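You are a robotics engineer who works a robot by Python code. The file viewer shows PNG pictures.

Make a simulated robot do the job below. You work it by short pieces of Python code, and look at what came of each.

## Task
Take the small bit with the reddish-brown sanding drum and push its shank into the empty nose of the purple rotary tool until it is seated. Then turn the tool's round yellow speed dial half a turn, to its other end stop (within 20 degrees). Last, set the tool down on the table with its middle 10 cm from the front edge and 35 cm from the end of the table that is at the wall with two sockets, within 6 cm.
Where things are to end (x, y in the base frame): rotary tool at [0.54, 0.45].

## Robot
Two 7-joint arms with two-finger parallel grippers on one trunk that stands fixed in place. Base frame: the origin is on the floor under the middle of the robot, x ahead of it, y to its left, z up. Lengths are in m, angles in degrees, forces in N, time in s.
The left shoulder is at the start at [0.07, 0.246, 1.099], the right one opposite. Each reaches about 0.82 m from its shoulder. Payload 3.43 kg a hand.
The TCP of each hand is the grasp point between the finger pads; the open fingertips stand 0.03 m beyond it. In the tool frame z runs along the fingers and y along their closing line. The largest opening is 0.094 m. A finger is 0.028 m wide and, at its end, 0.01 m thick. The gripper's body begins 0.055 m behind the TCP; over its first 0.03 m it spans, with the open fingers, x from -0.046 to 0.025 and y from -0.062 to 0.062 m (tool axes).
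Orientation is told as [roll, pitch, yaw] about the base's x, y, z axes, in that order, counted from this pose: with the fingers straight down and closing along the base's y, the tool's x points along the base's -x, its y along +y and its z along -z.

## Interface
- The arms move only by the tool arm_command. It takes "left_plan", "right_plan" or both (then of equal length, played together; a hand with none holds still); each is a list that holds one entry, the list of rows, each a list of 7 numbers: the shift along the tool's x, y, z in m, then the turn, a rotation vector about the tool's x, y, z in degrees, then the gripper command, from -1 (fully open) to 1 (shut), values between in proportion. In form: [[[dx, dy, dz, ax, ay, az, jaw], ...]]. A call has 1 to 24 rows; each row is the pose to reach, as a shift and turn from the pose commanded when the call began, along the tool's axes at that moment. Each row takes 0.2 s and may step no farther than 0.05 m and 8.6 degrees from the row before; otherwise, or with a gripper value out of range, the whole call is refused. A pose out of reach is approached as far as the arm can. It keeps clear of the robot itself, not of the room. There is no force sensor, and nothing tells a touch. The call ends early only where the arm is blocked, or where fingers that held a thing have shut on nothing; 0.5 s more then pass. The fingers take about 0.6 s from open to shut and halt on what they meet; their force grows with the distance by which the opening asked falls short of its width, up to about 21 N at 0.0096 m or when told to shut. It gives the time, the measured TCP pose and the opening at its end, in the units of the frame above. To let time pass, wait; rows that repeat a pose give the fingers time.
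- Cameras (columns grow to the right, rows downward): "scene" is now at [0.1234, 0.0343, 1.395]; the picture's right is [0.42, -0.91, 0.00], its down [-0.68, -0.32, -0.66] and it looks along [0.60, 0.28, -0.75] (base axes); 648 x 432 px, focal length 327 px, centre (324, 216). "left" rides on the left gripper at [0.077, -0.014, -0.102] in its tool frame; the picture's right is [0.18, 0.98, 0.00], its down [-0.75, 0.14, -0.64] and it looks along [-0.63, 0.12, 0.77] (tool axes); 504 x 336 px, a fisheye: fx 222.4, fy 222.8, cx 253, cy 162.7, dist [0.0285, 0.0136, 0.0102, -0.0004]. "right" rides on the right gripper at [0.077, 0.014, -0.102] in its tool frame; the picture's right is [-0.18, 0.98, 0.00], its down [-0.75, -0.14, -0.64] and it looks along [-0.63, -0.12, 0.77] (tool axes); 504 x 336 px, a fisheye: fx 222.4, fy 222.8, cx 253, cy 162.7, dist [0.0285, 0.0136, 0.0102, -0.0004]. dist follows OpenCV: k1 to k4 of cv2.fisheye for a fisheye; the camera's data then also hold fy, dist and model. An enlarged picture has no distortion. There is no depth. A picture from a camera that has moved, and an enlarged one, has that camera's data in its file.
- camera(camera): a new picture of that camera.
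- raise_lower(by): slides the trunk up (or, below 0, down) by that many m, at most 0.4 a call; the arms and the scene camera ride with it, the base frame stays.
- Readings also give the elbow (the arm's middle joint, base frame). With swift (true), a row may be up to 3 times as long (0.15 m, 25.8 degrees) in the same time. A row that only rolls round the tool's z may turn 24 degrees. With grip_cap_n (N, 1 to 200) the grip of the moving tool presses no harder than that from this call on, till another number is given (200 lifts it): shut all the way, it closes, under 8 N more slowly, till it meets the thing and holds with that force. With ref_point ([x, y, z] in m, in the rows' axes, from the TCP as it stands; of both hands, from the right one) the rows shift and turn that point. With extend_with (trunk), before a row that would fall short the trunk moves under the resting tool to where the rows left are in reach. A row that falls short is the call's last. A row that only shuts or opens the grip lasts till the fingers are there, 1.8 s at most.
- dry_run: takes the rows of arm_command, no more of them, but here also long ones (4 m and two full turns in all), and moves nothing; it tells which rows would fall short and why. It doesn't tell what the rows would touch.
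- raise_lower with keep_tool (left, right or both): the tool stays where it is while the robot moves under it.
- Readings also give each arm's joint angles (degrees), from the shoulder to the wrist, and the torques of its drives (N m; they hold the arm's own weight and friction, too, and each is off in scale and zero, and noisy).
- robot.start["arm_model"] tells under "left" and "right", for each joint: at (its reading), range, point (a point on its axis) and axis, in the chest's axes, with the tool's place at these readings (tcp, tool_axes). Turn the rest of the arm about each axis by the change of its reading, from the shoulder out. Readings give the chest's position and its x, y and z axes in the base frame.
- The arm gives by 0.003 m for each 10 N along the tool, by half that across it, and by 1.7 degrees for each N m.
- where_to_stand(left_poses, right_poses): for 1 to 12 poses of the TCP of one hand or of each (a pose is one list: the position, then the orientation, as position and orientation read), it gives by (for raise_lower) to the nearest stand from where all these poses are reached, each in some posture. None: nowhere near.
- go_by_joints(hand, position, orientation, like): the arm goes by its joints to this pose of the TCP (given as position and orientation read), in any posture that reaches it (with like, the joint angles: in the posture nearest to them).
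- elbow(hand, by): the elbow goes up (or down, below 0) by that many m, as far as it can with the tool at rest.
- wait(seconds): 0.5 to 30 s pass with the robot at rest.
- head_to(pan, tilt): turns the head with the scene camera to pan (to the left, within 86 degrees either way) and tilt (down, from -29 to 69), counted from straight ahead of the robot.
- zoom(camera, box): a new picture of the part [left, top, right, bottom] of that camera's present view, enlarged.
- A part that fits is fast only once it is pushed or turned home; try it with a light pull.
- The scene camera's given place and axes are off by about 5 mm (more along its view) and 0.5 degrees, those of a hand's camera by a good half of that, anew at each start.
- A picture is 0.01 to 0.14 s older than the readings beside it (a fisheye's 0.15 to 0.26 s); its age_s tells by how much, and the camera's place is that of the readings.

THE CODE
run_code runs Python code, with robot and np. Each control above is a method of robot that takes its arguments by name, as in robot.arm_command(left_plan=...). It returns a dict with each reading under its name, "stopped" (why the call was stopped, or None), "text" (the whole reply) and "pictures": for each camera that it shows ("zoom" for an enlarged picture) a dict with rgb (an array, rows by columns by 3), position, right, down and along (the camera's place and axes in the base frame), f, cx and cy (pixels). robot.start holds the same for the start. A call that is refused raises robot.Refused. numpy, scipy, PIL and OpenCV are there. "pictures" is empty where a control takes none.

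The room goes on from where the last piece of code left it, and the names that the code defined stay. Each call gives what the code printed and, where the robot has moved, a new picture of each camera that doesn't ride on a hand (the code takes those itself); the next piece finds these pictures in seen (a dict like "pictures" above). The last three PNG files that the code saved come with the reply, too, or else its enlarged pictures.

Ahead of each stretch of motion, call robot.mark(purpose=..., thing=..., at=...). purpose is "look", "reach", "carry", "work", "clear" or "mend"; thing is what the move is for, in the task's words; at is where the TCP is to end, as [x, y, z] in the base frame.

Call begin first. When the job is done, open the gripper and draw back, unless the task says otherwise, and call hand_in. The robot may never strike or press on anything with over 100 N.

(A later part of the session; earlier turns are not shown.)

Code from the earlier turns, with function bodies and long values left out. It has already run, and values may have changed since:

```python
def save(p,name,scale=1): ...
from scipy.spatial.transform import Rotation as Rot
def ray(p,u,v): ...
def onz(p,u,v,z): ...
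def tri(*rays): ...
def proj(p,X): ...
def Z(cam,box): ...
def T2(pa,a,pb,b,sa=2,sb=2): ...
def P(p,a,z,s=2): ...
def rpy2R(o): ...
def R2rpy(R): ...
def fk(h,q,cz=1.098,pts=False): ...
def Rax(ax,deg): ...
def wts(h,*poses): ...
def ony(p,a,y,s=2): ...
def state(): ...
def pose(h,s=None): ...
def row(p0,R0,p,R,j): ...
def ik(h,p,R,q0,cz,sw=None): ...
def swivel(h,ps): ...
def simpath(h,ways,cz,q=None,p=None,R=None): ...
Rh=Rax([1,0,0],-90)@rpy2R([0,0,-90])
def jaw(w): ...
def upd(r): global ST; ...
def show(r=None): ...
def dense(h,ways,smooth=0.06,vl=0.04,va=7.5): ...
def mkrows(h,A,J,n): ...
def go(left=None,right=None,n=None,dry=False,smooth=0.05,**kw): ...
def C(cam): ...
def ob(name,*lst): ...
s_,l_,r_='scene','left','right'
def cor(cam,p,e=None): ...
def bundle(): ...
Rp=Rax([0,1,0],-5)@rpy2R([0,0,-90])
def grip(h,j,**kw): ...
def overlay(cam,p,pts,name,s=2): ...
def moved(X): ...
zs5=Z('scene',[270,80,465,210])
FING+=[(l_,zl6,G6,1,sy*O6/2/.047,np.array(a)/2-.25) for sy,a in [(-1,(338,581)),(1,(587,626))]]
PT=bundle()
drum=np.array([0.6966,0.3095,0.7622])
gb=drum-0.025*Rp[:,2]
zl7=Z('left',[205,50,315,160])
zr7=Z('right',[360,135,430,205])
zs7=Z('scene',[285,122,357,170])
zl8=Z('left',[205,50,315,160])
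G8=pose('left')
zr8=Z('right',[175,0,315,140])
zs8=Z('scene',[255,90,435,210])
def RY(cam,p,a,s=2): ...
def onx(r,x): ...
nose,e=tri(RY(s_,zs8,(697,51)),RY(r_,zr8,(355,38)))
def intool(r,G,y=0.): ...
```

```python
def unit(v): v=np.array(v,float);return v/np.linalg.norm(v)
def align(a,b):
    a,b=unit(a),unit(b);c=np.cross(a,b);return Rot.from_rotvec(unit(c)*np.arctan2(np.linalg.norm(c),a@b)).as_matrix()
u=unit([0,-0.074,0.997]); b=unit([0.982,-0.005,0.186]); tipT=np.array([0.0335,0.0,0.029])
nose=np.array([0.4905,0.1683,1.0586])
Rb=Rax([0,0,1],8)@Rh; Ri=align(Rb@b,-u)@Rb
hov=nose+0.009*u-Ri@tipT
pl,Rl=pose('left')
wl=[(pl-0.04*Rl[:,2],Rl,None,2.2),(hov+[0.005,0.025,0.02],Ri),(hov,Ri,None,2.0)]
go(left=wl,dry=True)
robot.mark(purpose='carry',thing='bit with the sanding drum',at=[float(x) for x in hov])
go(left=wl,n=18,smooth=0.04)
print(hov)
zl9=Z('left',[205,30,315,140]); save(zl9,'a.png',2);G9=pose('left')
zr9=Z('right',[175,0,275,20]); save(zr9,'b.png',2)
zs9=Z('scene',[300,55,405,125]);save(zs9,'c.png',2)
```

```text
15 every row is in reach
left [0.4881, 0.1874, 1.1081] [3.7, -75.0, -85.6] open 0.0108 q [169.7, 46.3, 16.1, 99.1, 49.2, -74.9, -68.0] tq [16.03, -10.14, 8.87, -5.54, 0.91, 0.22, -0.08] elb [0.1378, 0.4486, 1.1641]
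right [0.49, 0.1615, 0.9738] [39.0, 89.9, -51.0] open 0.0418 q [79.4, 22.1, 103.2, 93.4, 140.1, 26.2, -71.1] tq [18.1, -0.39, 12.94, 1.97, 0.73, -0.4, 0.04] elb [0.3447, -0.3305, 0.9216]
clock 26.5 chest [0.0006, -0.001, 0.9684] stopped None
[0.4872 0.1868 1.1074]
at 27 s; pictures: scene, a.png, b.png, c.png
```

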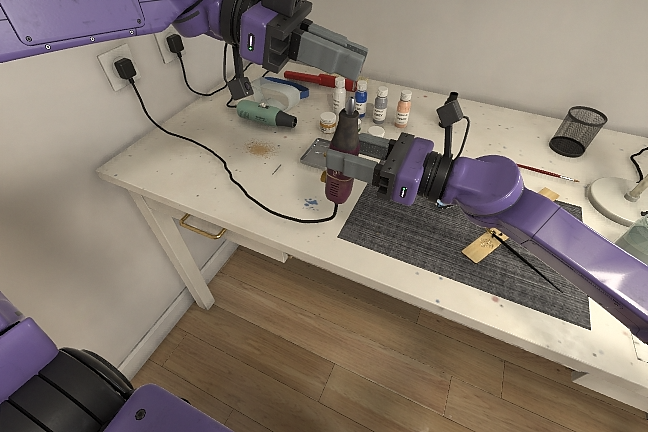

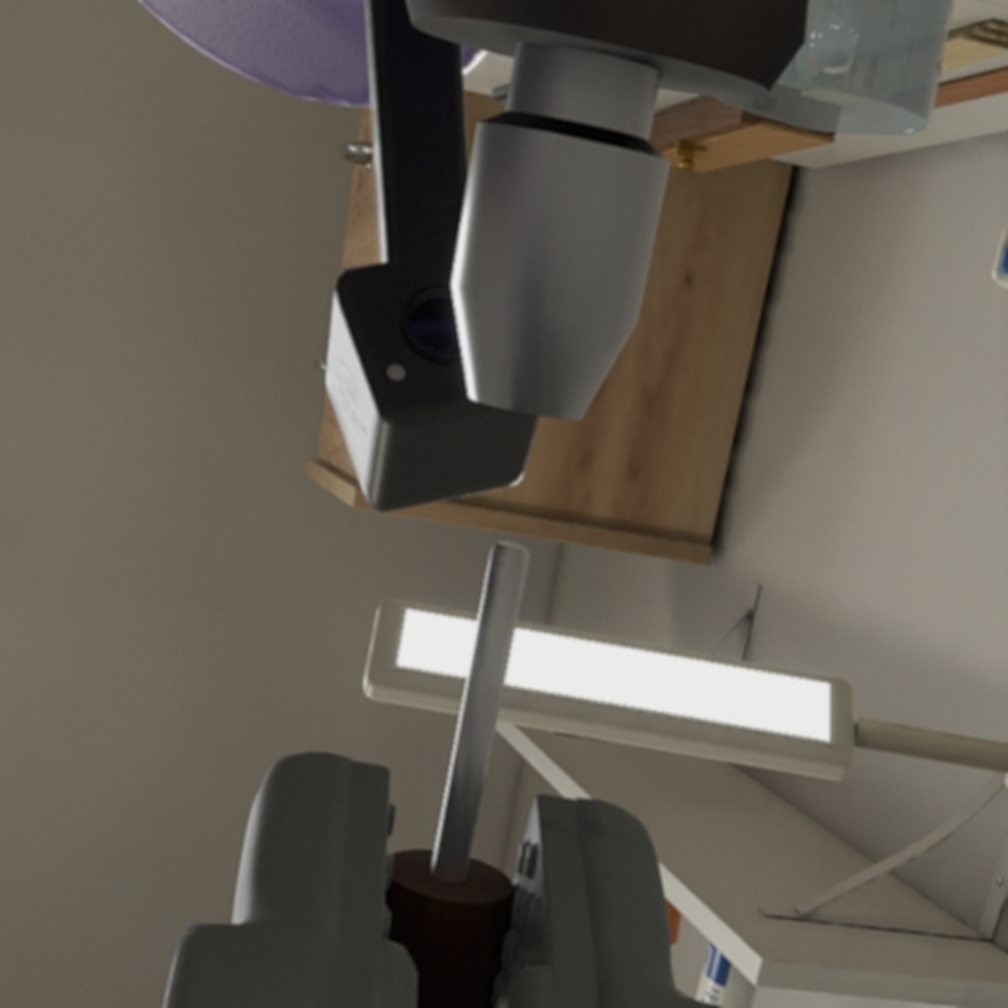

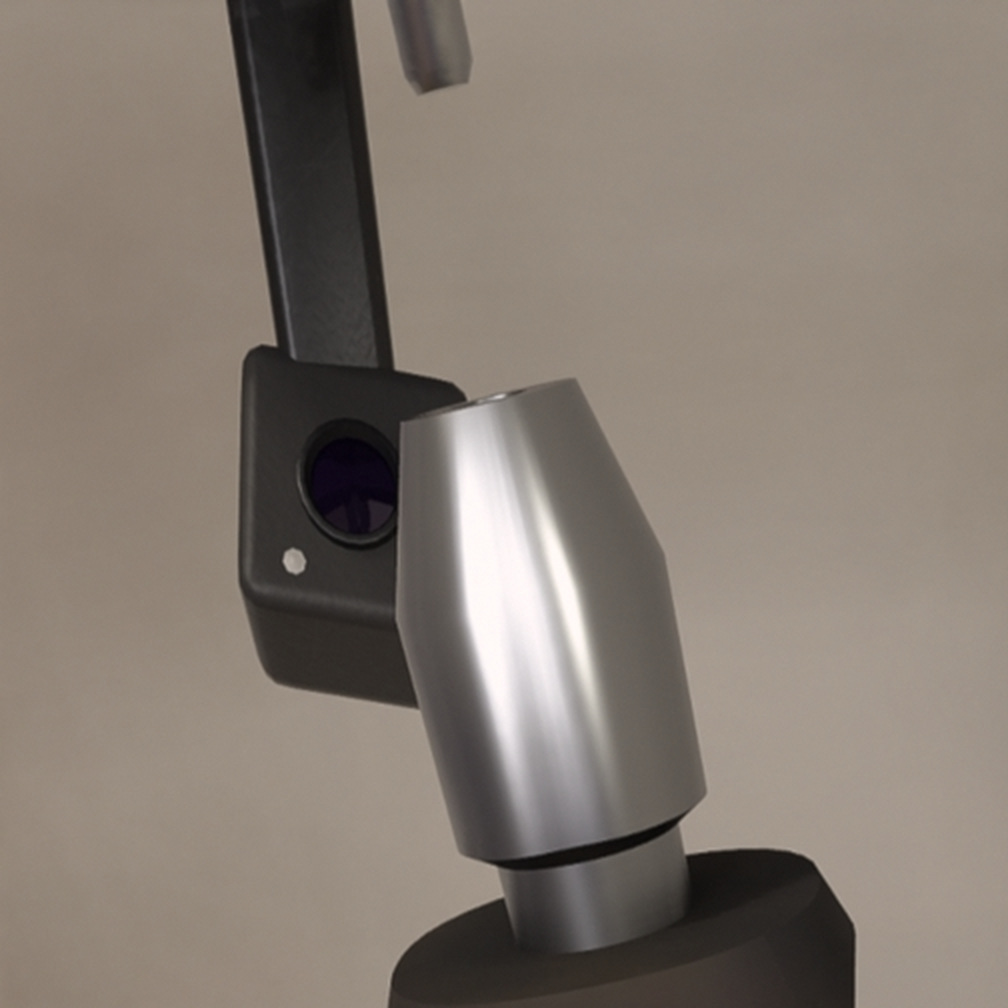

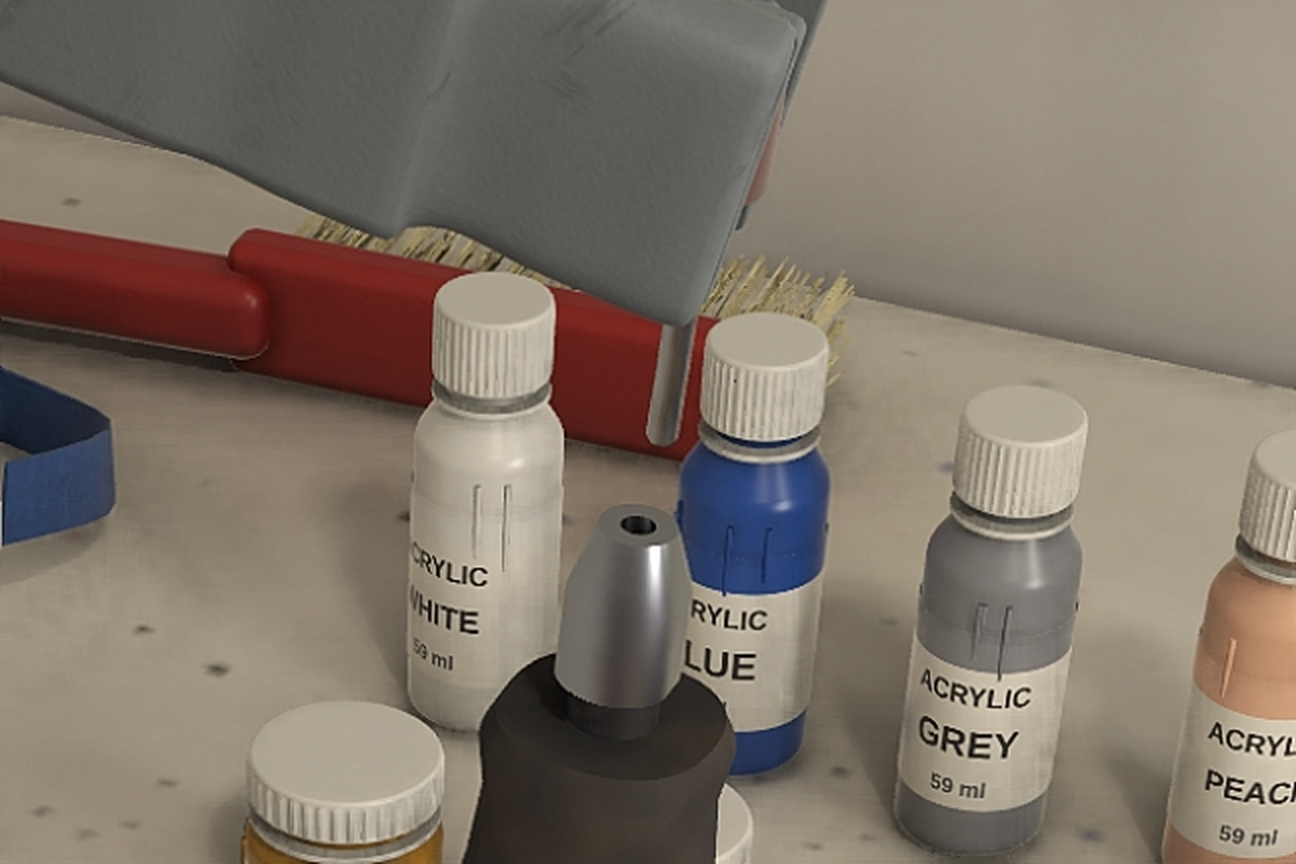

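```python
def planeN(cam,p,a,b): return unit(np.cross(RY(cam,p,a)[1],RY(cam,p,b)[1]))
def axis_from(*Ns):
    v=np.linalg.svd(np.array(Ns))[2][-1];return v*np.sign(v[2])
N9,e=tri(RY(s_,zs9,(638,525)),RY(r_,zr9,(489,400)),RY(l_,zl9,(526,410)));print(N9,e)
T9,e=tri(RY(s_,zs9,(661,438)),RY(r_,zr9,(442,88)),RY(l_,zl9,(510,548)));print(T9,e)
ub=axis_from(planeN(s_,zs9,(661,438),(679,328)),planeN(l_,zl9,(510,548),(450,873)));print('bit',ub)
ut=axis_from(planeN(s_,zs8,(697,51),(585,815)),planeN(l_,zl9,(526,410),(574,141)),planeN(r_,zr9,(489,400),(585,824)));print('tool',ut)
d=T9-N9;print(d@ut,(d-ut*(d@ut))*1000)
zs9b=Z('scene',[327,72,381,108]);save(zs9b,'a.png',2)
```

```text
[0.492  0.1689 1.0591] [0.0018, 0.0005, 0.0015]
[0.4929 0.1674 1.0688] [0.0021, 0.0006, 0.0016]
bit [ 0.0024 -0.0911  0.9958]
tool [ 0.001 -0.077  0.997]
0.00978362233777651 [ 0.9052 -0.77   -0.0604]
at 27 s; pictures: a.png
```

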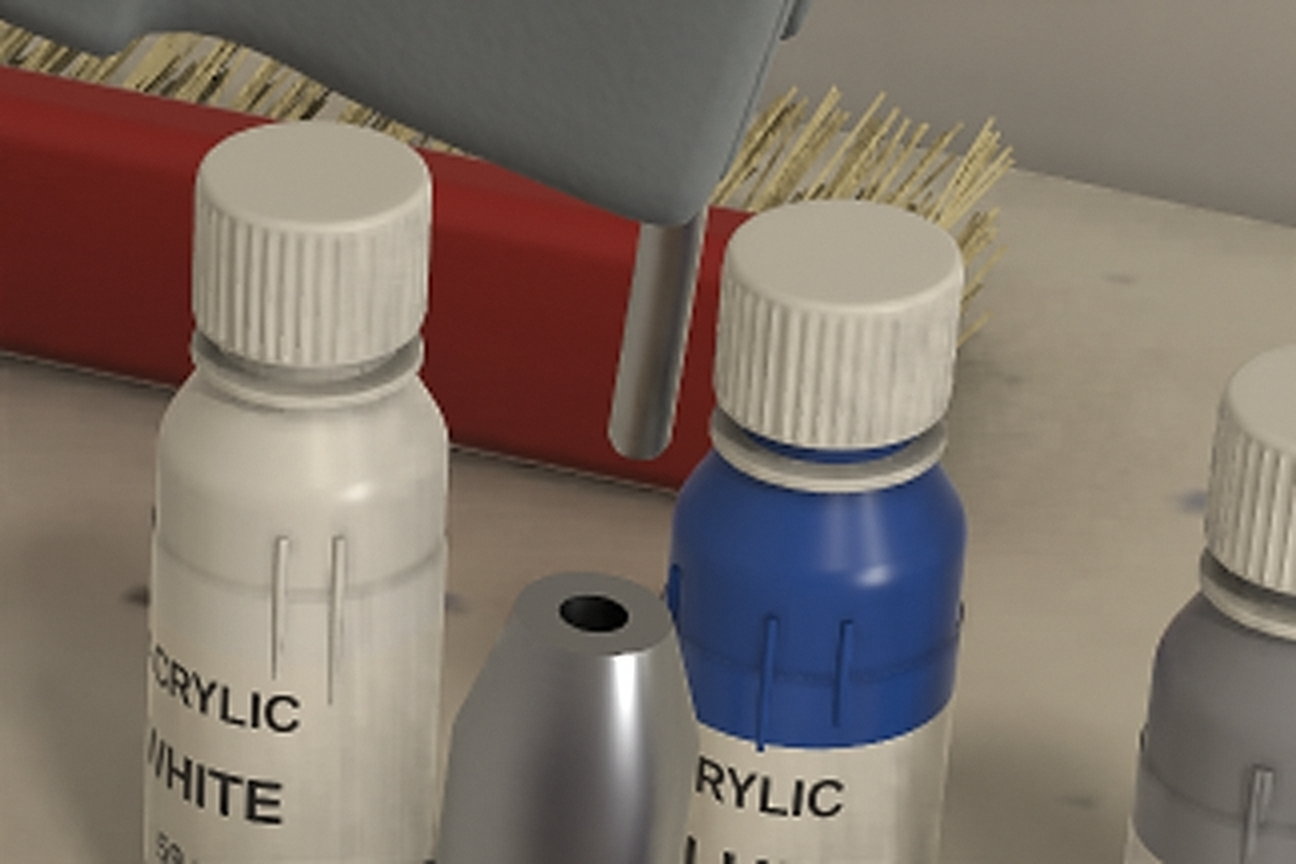

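```python
def nudge(h,dp,dR=np.eye(3),n=3,pivot=None,**kw):
    p,R=pose(h);c=p if pivot is None else p+R@pivot
    return go(**{h:[(c+dR@(p-c)+np.array(dp),dR@R)]},n=n,**kw)
lat=d-ut*(d@ut)
pl,Rl=pose('left')
robot.mark(purpose='work',thing='bit with the sanding drum',at=[float(x) for x in pl-0.028*ut])
nudge('left',-lat-0.0072*ut,align(ub,ut),pivot=tipT)
def look3():
    global zL,zR,zS
    zL=Z('left',[205,30,315,140]); save(zL,'a.png',2)
    zR=Z('right',[175,0,275,20]); save(zR,'b.png',2)
    zS=Z('scene',[327,72,381,108]);save(zS,'c.png',2)
look3()
```

```text
left [0.4865, 0.1893, 1.1005] [3.2, -75.9, -85.0] open 0.0108 q [169.6, 47.6, 15.5, 100.4, 49.1, -74.1, -69.5] tq [16.33, -8.96, 9.26, -5.53, 0.86, 0.25, -0.06] elb [0.1359, 0.4558, 1.1616]
right [0.49, 0.1615, 0.9738] [35.7, 89.9, -54.3] open 0.0418 q [79.4, 22.1, 103.2, 93.4, 140.1, 26.2, -71.1] tq [17.95, -0.17, 12.97, 1.9, 0.67, -0.43, -0.01] elb [0.3447, -0.3305, 0.9216]
clock 27.5 chest [0.0006, -0.001, 0.9684] stopped None
at 28 s; pictures: scene, a.png, b.png, c.png
```

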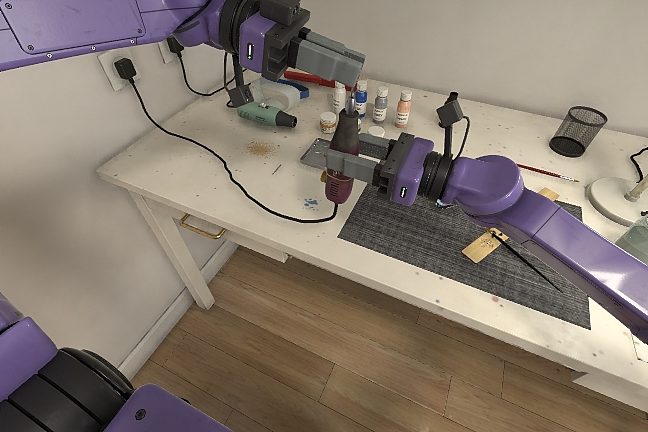

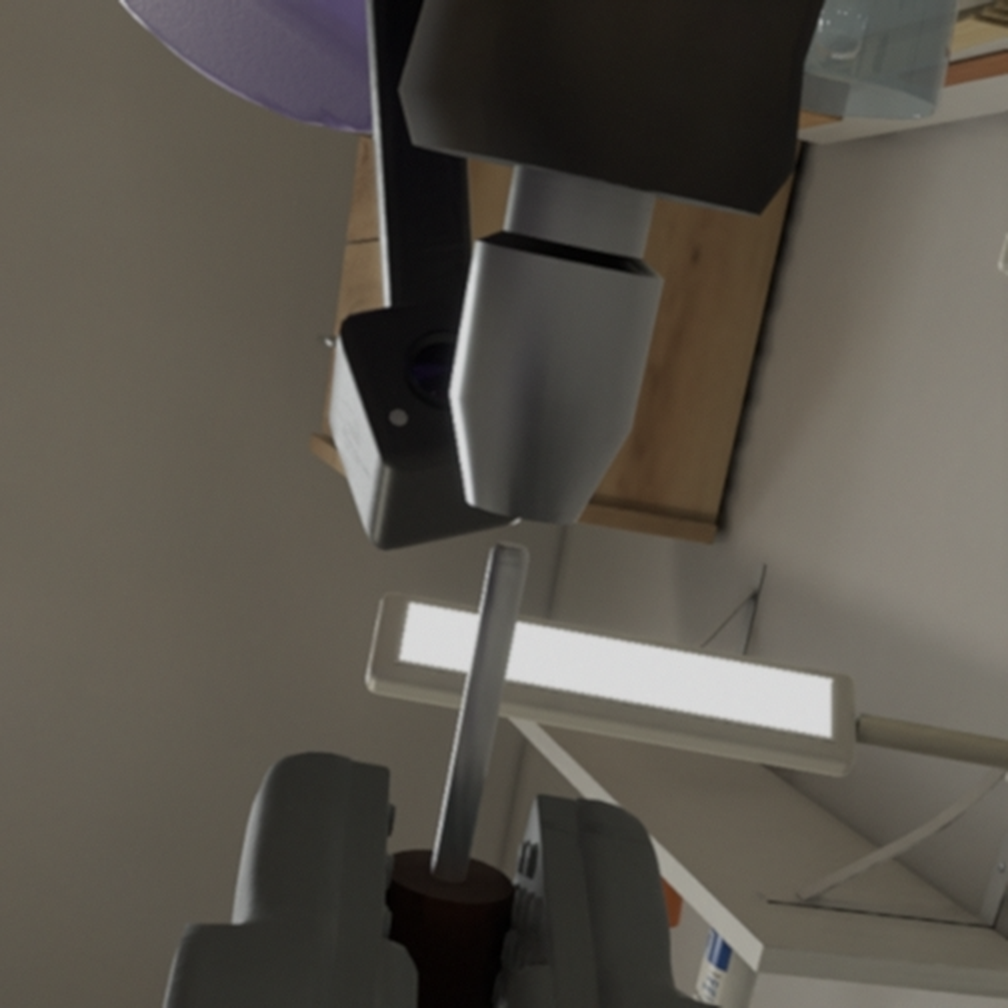

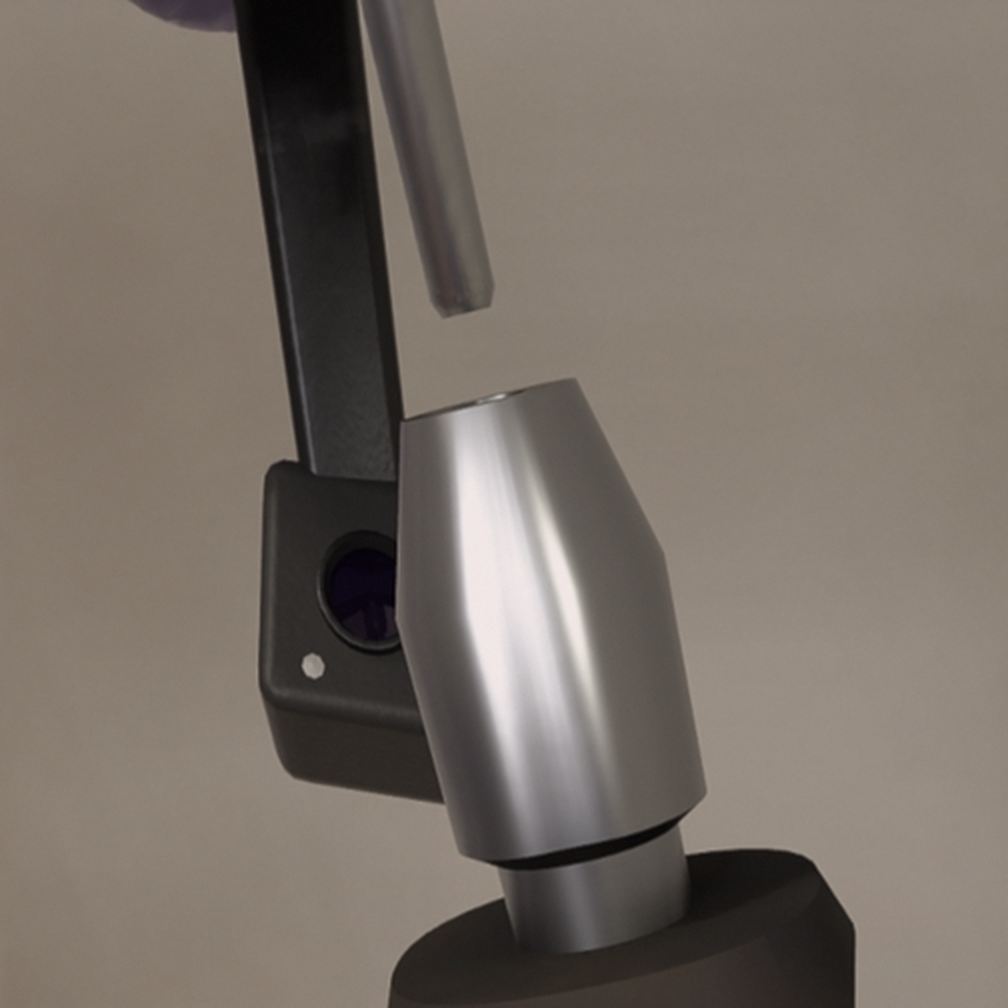

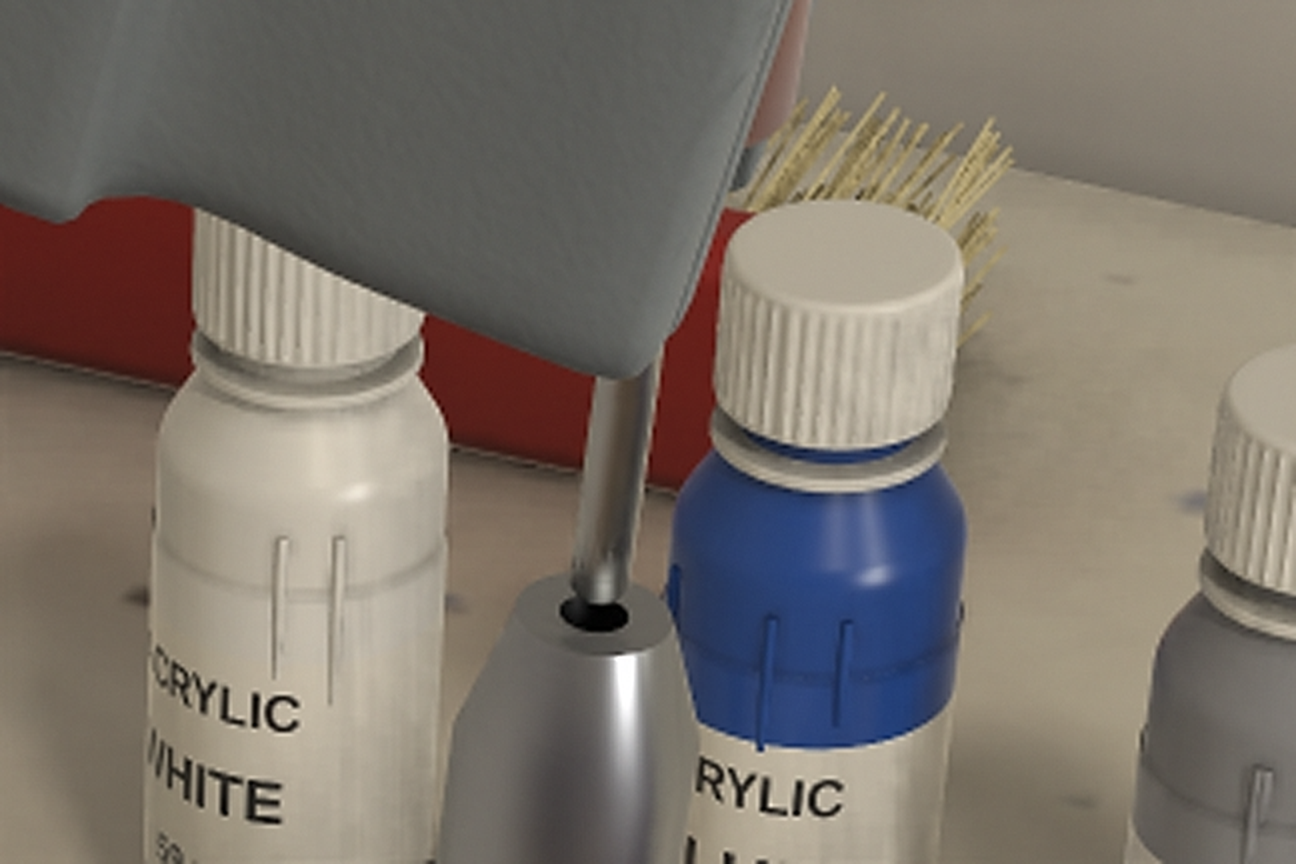

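```python
G10=pose('left');GR10=pose('right')
nudge('left',np.array([0.0002,0,0])-0.014*ut,n=5)
def prog():
    dl=pose('left')[0]-G10[0];dr=pose('right')[0]-GR10[0];print('left moved',(dl*1000).round(1),'right moved',(dr*1000).round(1))
prog();look3()
```

```text
left [0.4877, 0.1907, 1.0869] [3.2, -75.9, -85.0] open 0.0108 q [168.9, 48.4, 14.9, 101.6, 48.4, -73.1, -71.5] tq [15.31, -8.99, 9.08, -5.15, 0.82, 0.28, -0.11] elb [0.137, 0.4596, 1.157]
right [0.49, 0.1614, 0.9738] [37.2, 89.9, -52.8] open 0.0418 q [79.4, 22.1, 103.2, 93.4, 140.1, 26.2, -71.1] tq [18.47, -0.05, 12.98, 2.04, 0.74, -0.45, 0.02] elb [0.3447, -0.3305, 0.9216]
clock 28.9 chest [0.0006, -0.0011, 0.9684] stopped None
left moved [  1.2   1.4 -13.6] right moved [ 0.  -0.1  0. ]
at 29 s; pictures: scene, a.png, b.png, c.png
```

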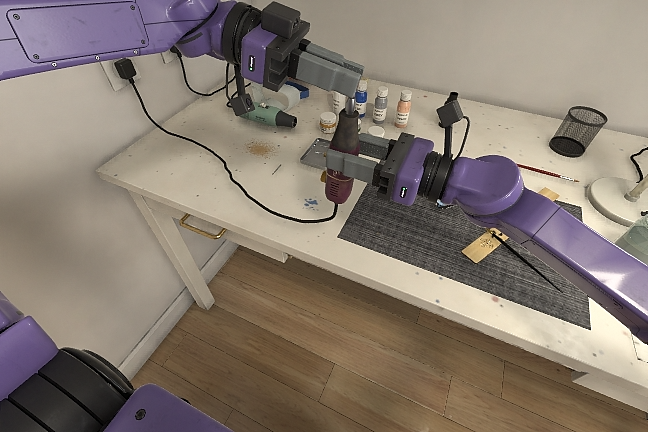

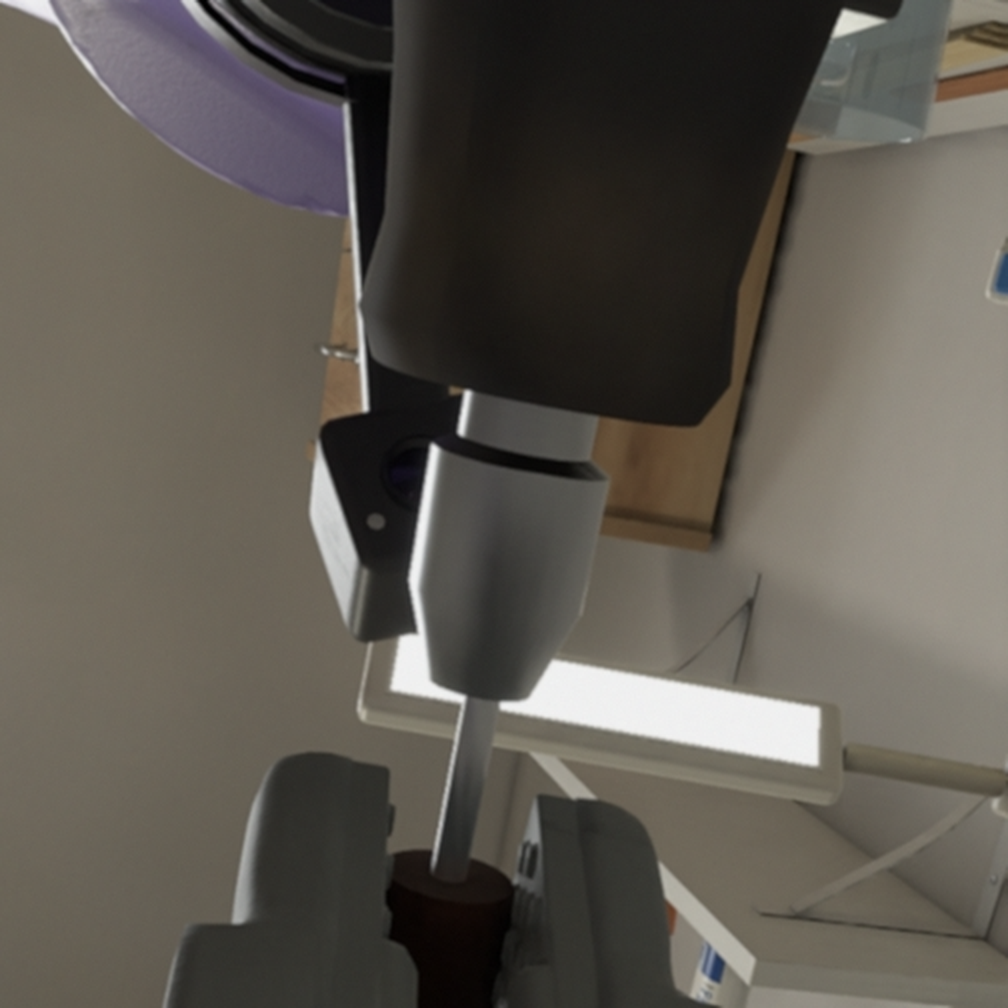

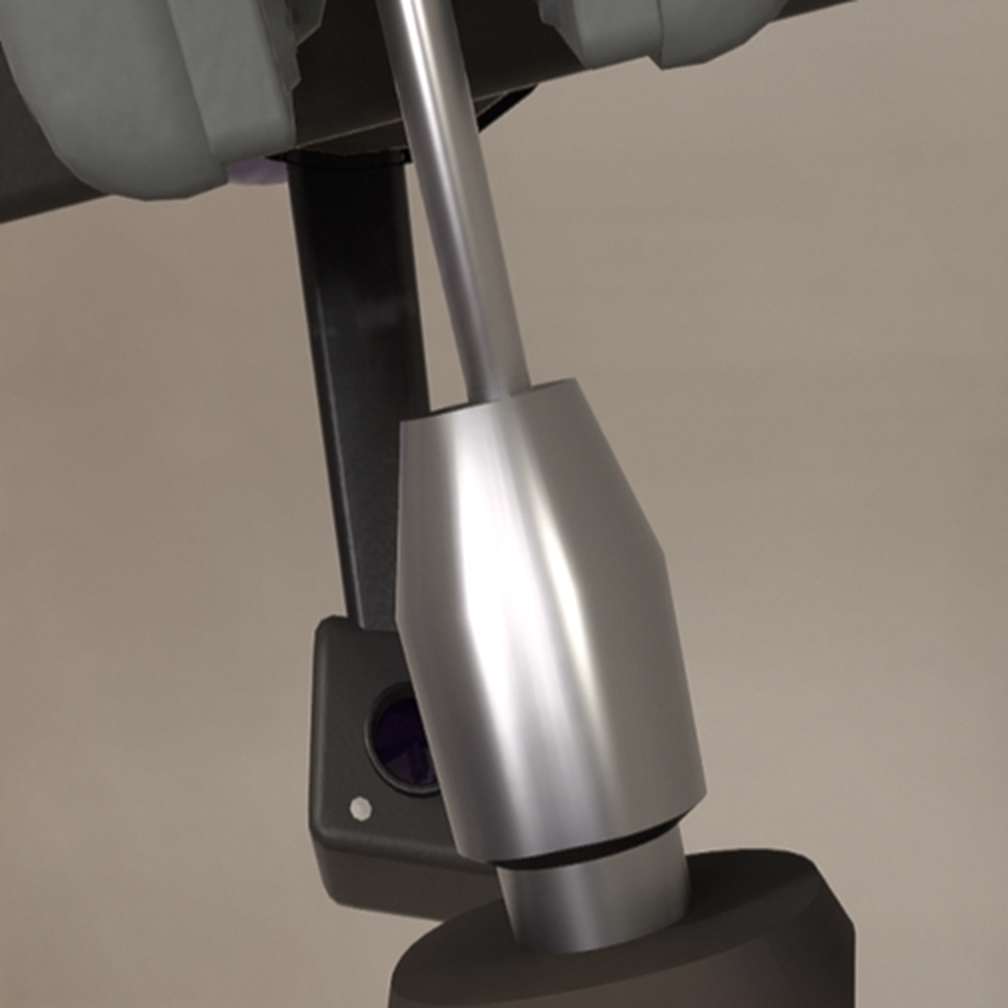

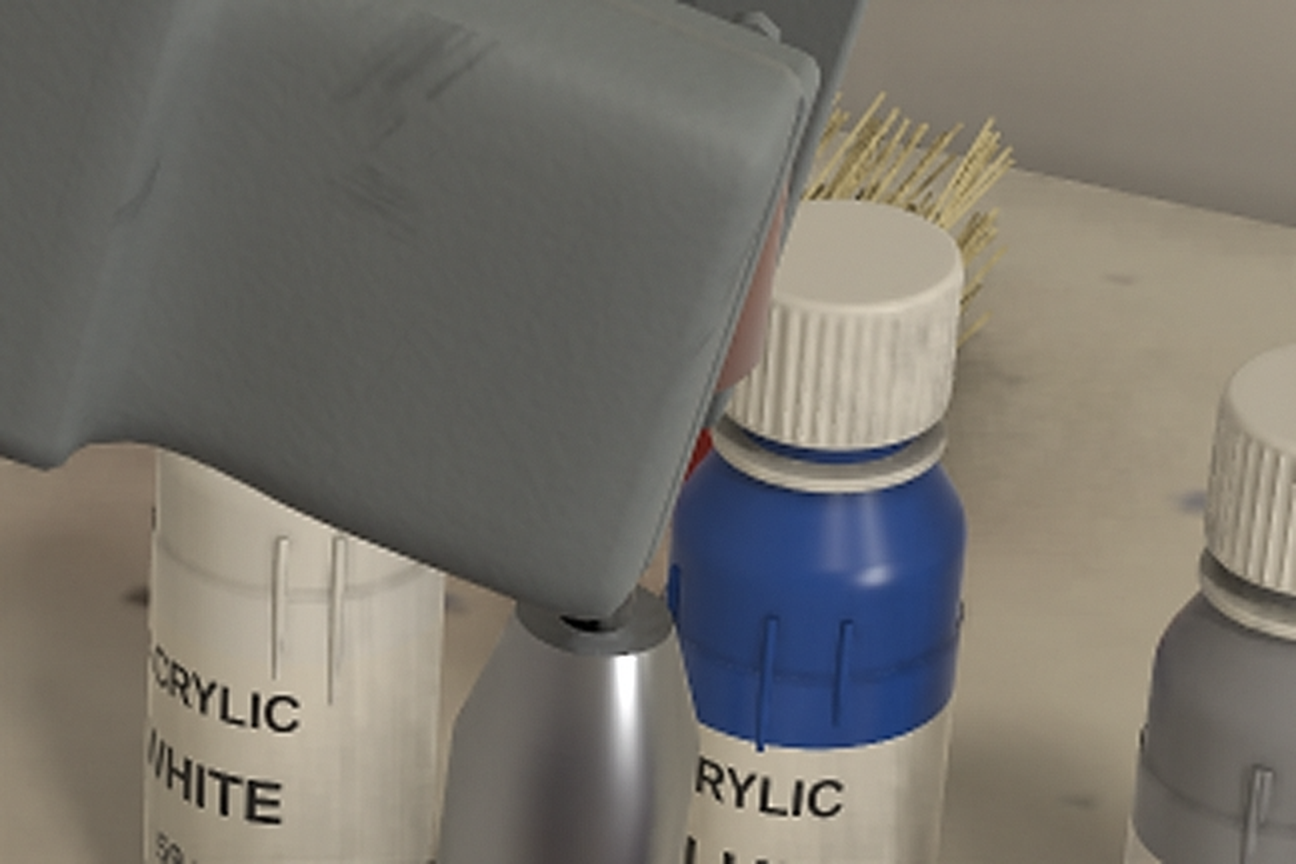

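```python
nudge('left',np.array([-0.0005,0,0])-0.008*ut,n=4)
prog();look3()
```

```text
left [0.4875, 0.1919, 1.0838] [3.9, -76.6, -85.7] open 0.0108 q [168.8, 49.1, 14.7, 102.2, 48.3, -72.7, -72.4] tq [9.77, -10.37, 4.36, -1.94, -1.24, -0.33, -0.11] elb [0.137, 0.4589, 1.1541]
right [0.4904, 0.1602, 0.971] [-2.5, 89.6, -92.6] open 0.0418 q [79.4, 22.2, 102.9, 93.4, 140.0, 26.3, -71.1] tq [23.14, -1.07, 18.85, 3.09, 1.46, -0.99, 0.07] elb [0.3426, -0.3299, 0.9212]
clock 30.0 chest [0.0006, -0.0011, 0.9684] stopped None
left moved [  1.    2.6 -16.7] right moved [ 0.4 -1.3 -2.8]
at 30 s; pictures: scene, a.png, b.png, c.png
```

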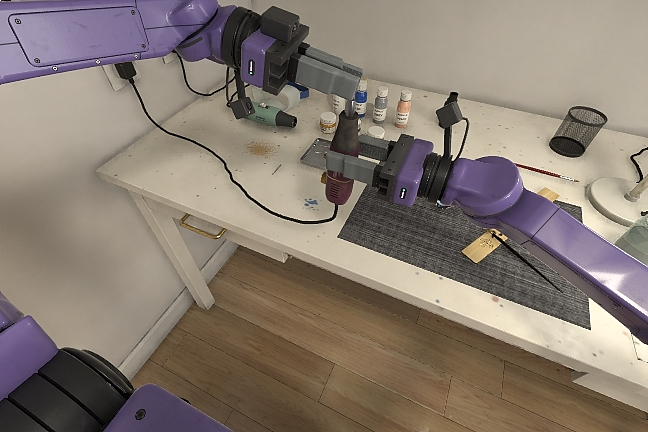

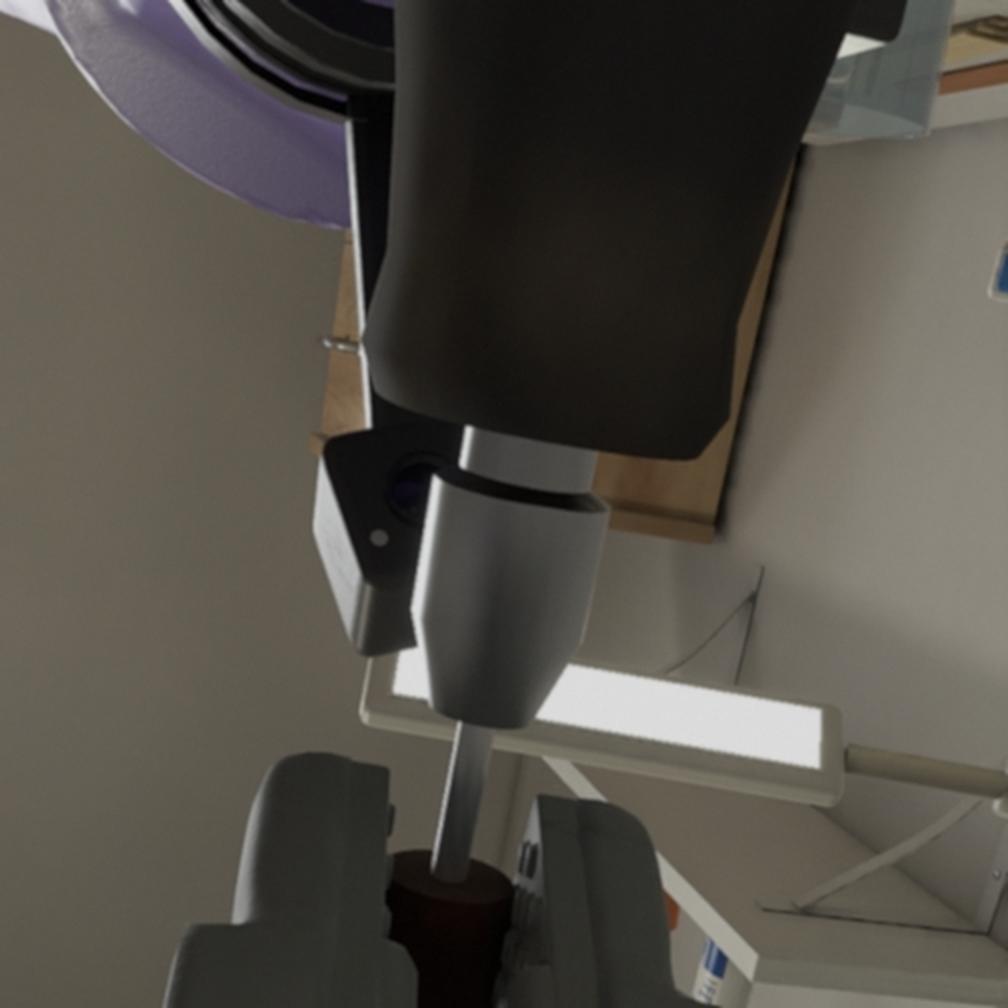

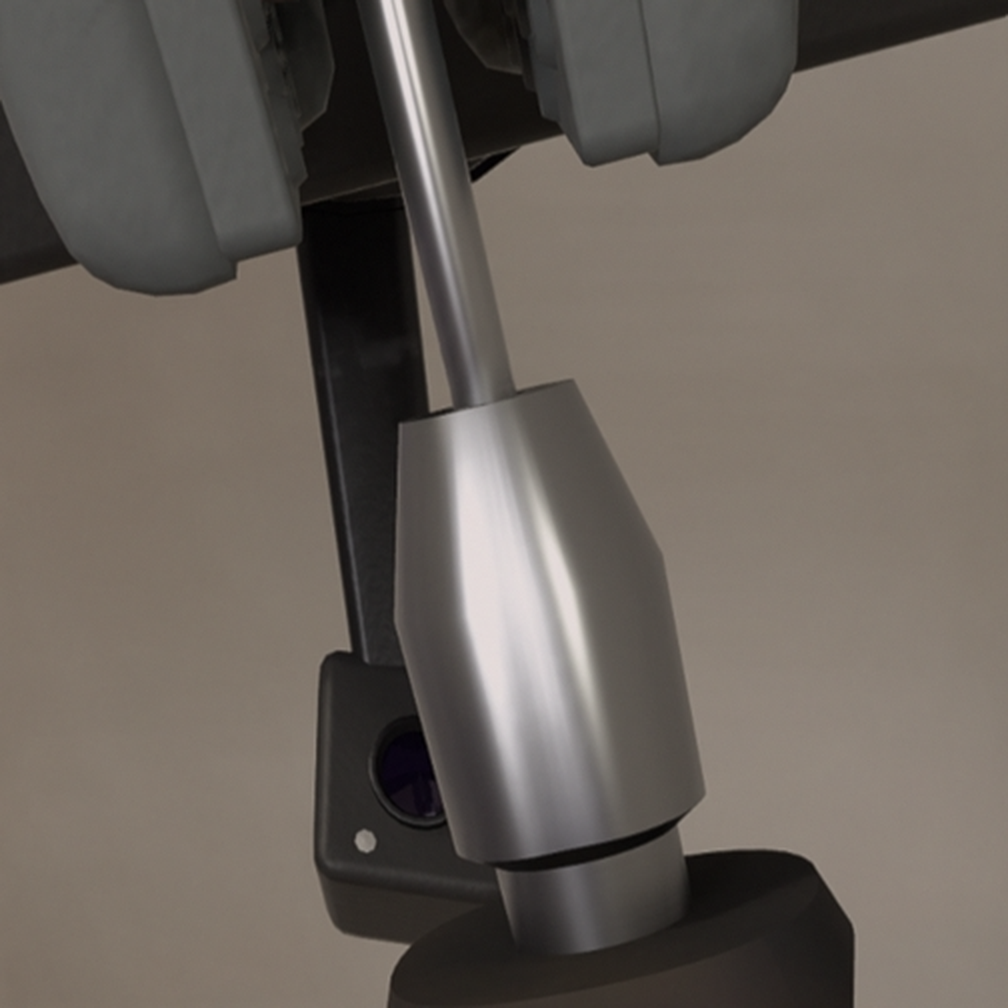

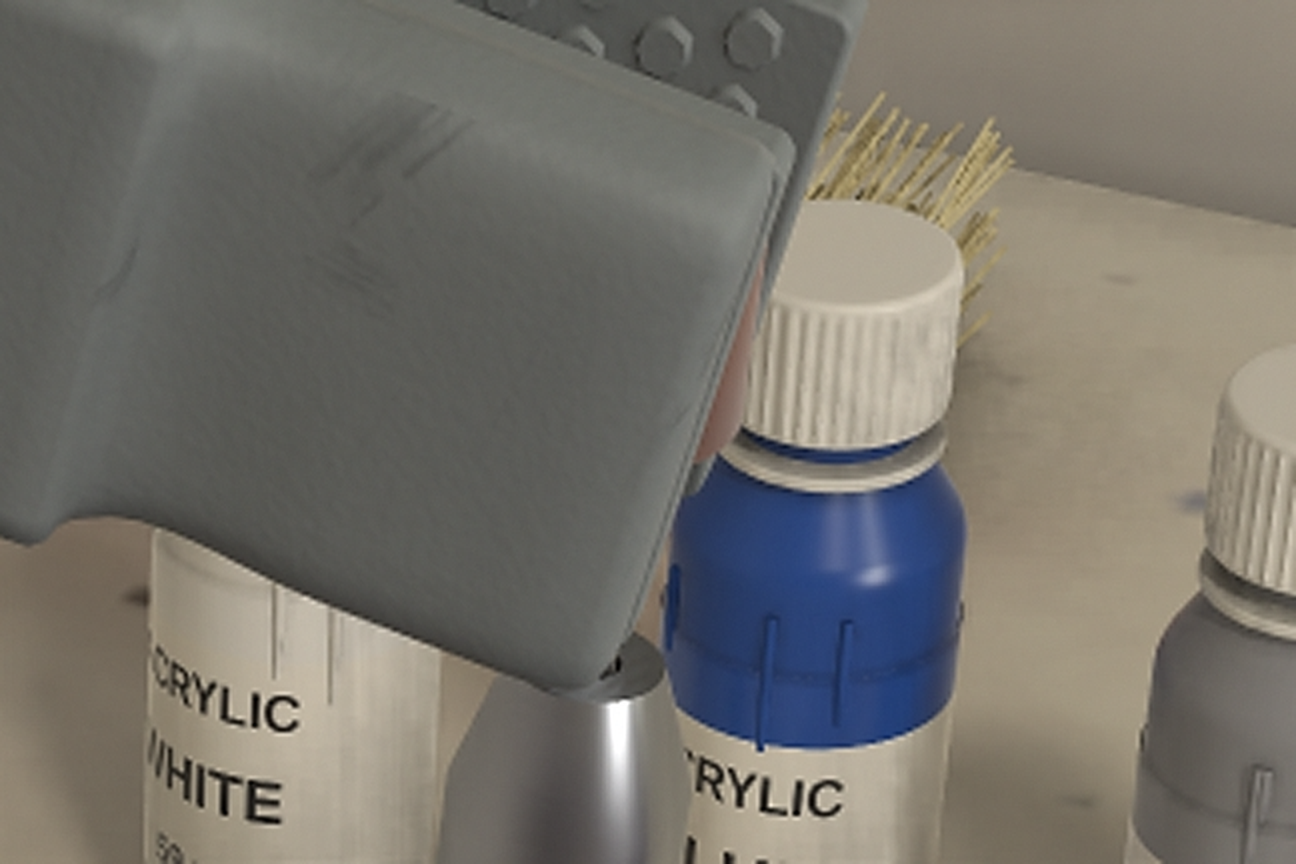

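```python
zLa,zRa=zL,zR
nudge('left',np.array([0.0002,-0.0002,0])-0.003*ut,n=2)
prog();look3()
```

```text
left [0.4853, 0.1909, 1.0815] [4.4, -76.8, -86.1] open 0.0109 q [168.8, 49.4, 14.6, 102.4, 48.3, -72.4, -72.9] tq [6.17, -10.77, 1.74, -0.67, -2.4, -0.62, -0.16] elb [0.1387, 0.4592, 1.1506]
right [0.4906, 0.1617, 0.9713] [-1.9, 89.5, -92.0] open 0.0415 q [79.5, 22.2, 102.7, 93.4, 139.9, 26.3, -71.0] tq [25.6, -1.37, 22.17, 3.59, 1.95, -1.27, 0.06] elb [0.3426, -0.3299, 0.9212]
clock 30.9 chest [0.0006, -0.0011, 0.9684] stopped None
left moved [ -1.2   1.6 -19. ] right moved [ 0.6  0.2 -2.5]
at 31 s; pictures: scene, a.png, b.png, c.png
```

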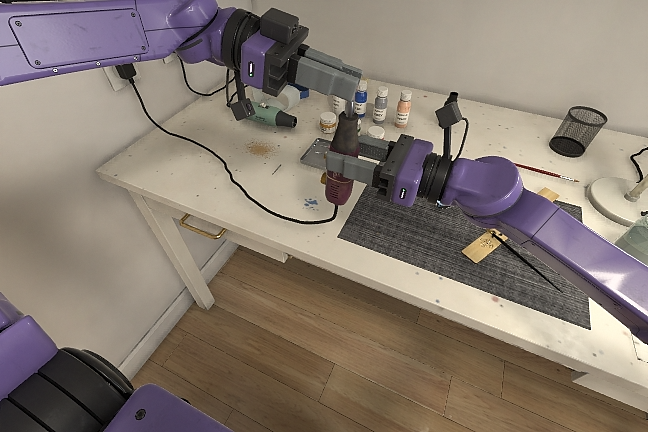

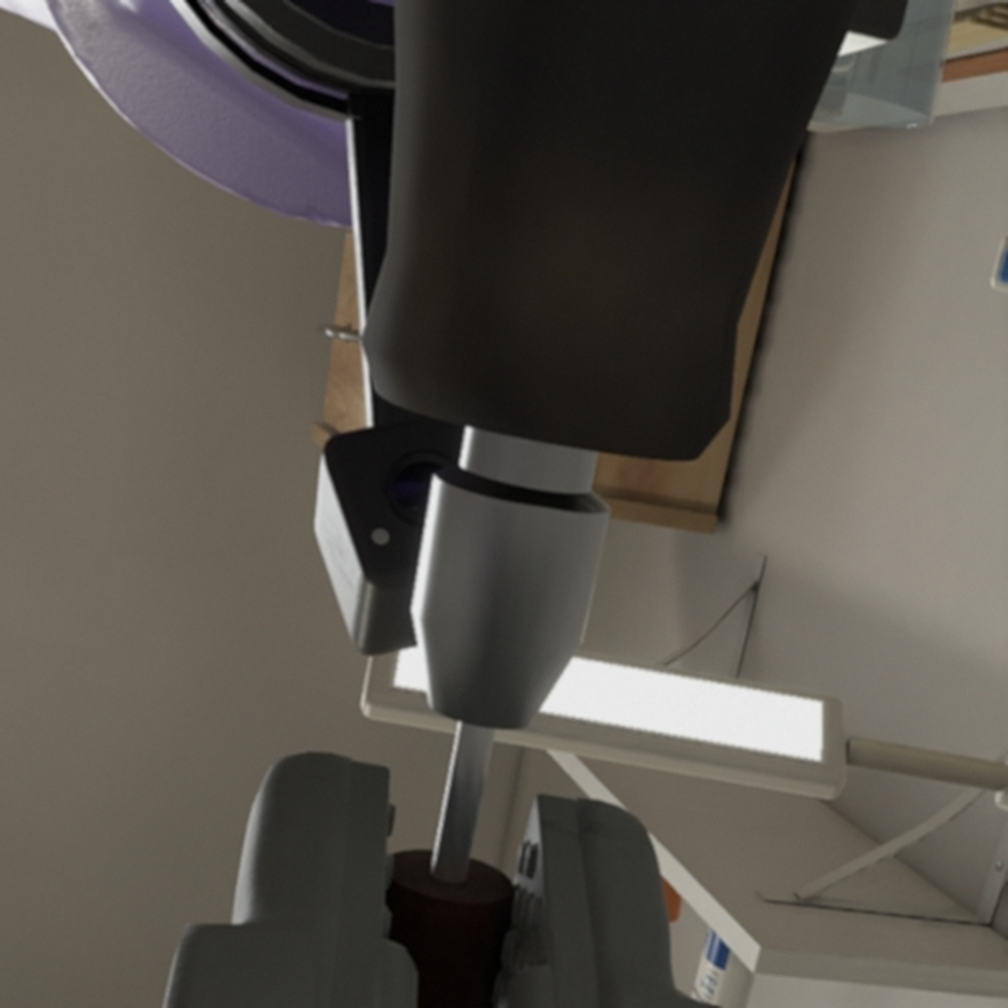

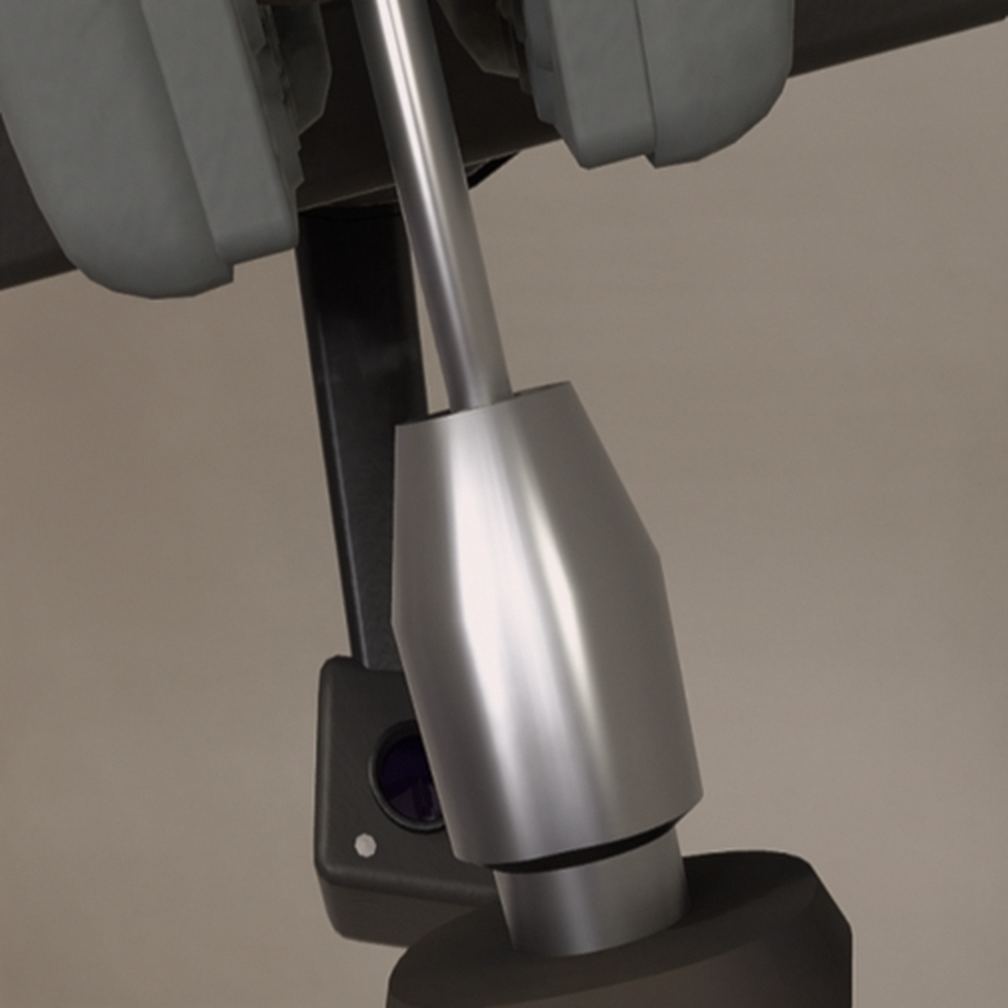

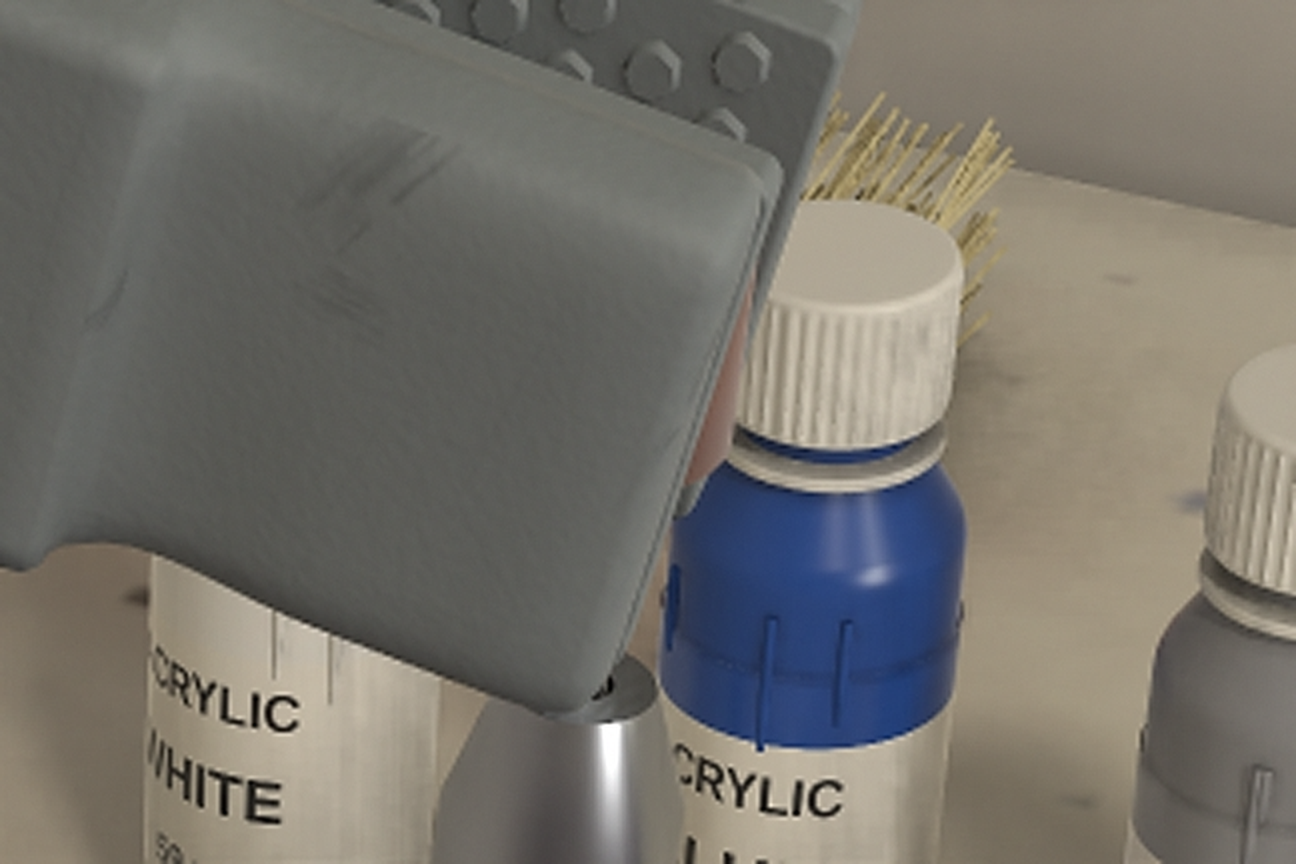

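```python
nudge('left',0.0108*ut,n=4)
prog();look3()
```

```text
left [0.4871, 0.1898, 1.087] [2.9, -76.0, -84.9] open 0.0109 q [168.6, 48.6, 15.2, 101.5, 48.2, -73.2, -71.3] tq [13.46, -10.48, 8.4, -5.68, 0.51, 0.48, -0.09] elb [0.1381, 0.4595, 1.156]
right [0.4907, 0.1602, 0.9761] [-68.2, 89.8, -158.1] open 0.0416 q [79.6, 22.1, 103.1, 93.3, 140.2, 26.2, -70.8] tq [19.88, -1.38, 14.18, 2.83, 0.91, -0.34, -0.08] elb [0.3461, -0.3283, 0.9245]
clock 31.9 chest [0.0006, -0.0011, 0.9684] stopped None
left moved [  0.6   0.5 -13.5] right moved [ 0.7 -1.3  2.3]
at 32 s; pictures: scene, a.png, b.png, c.png
```

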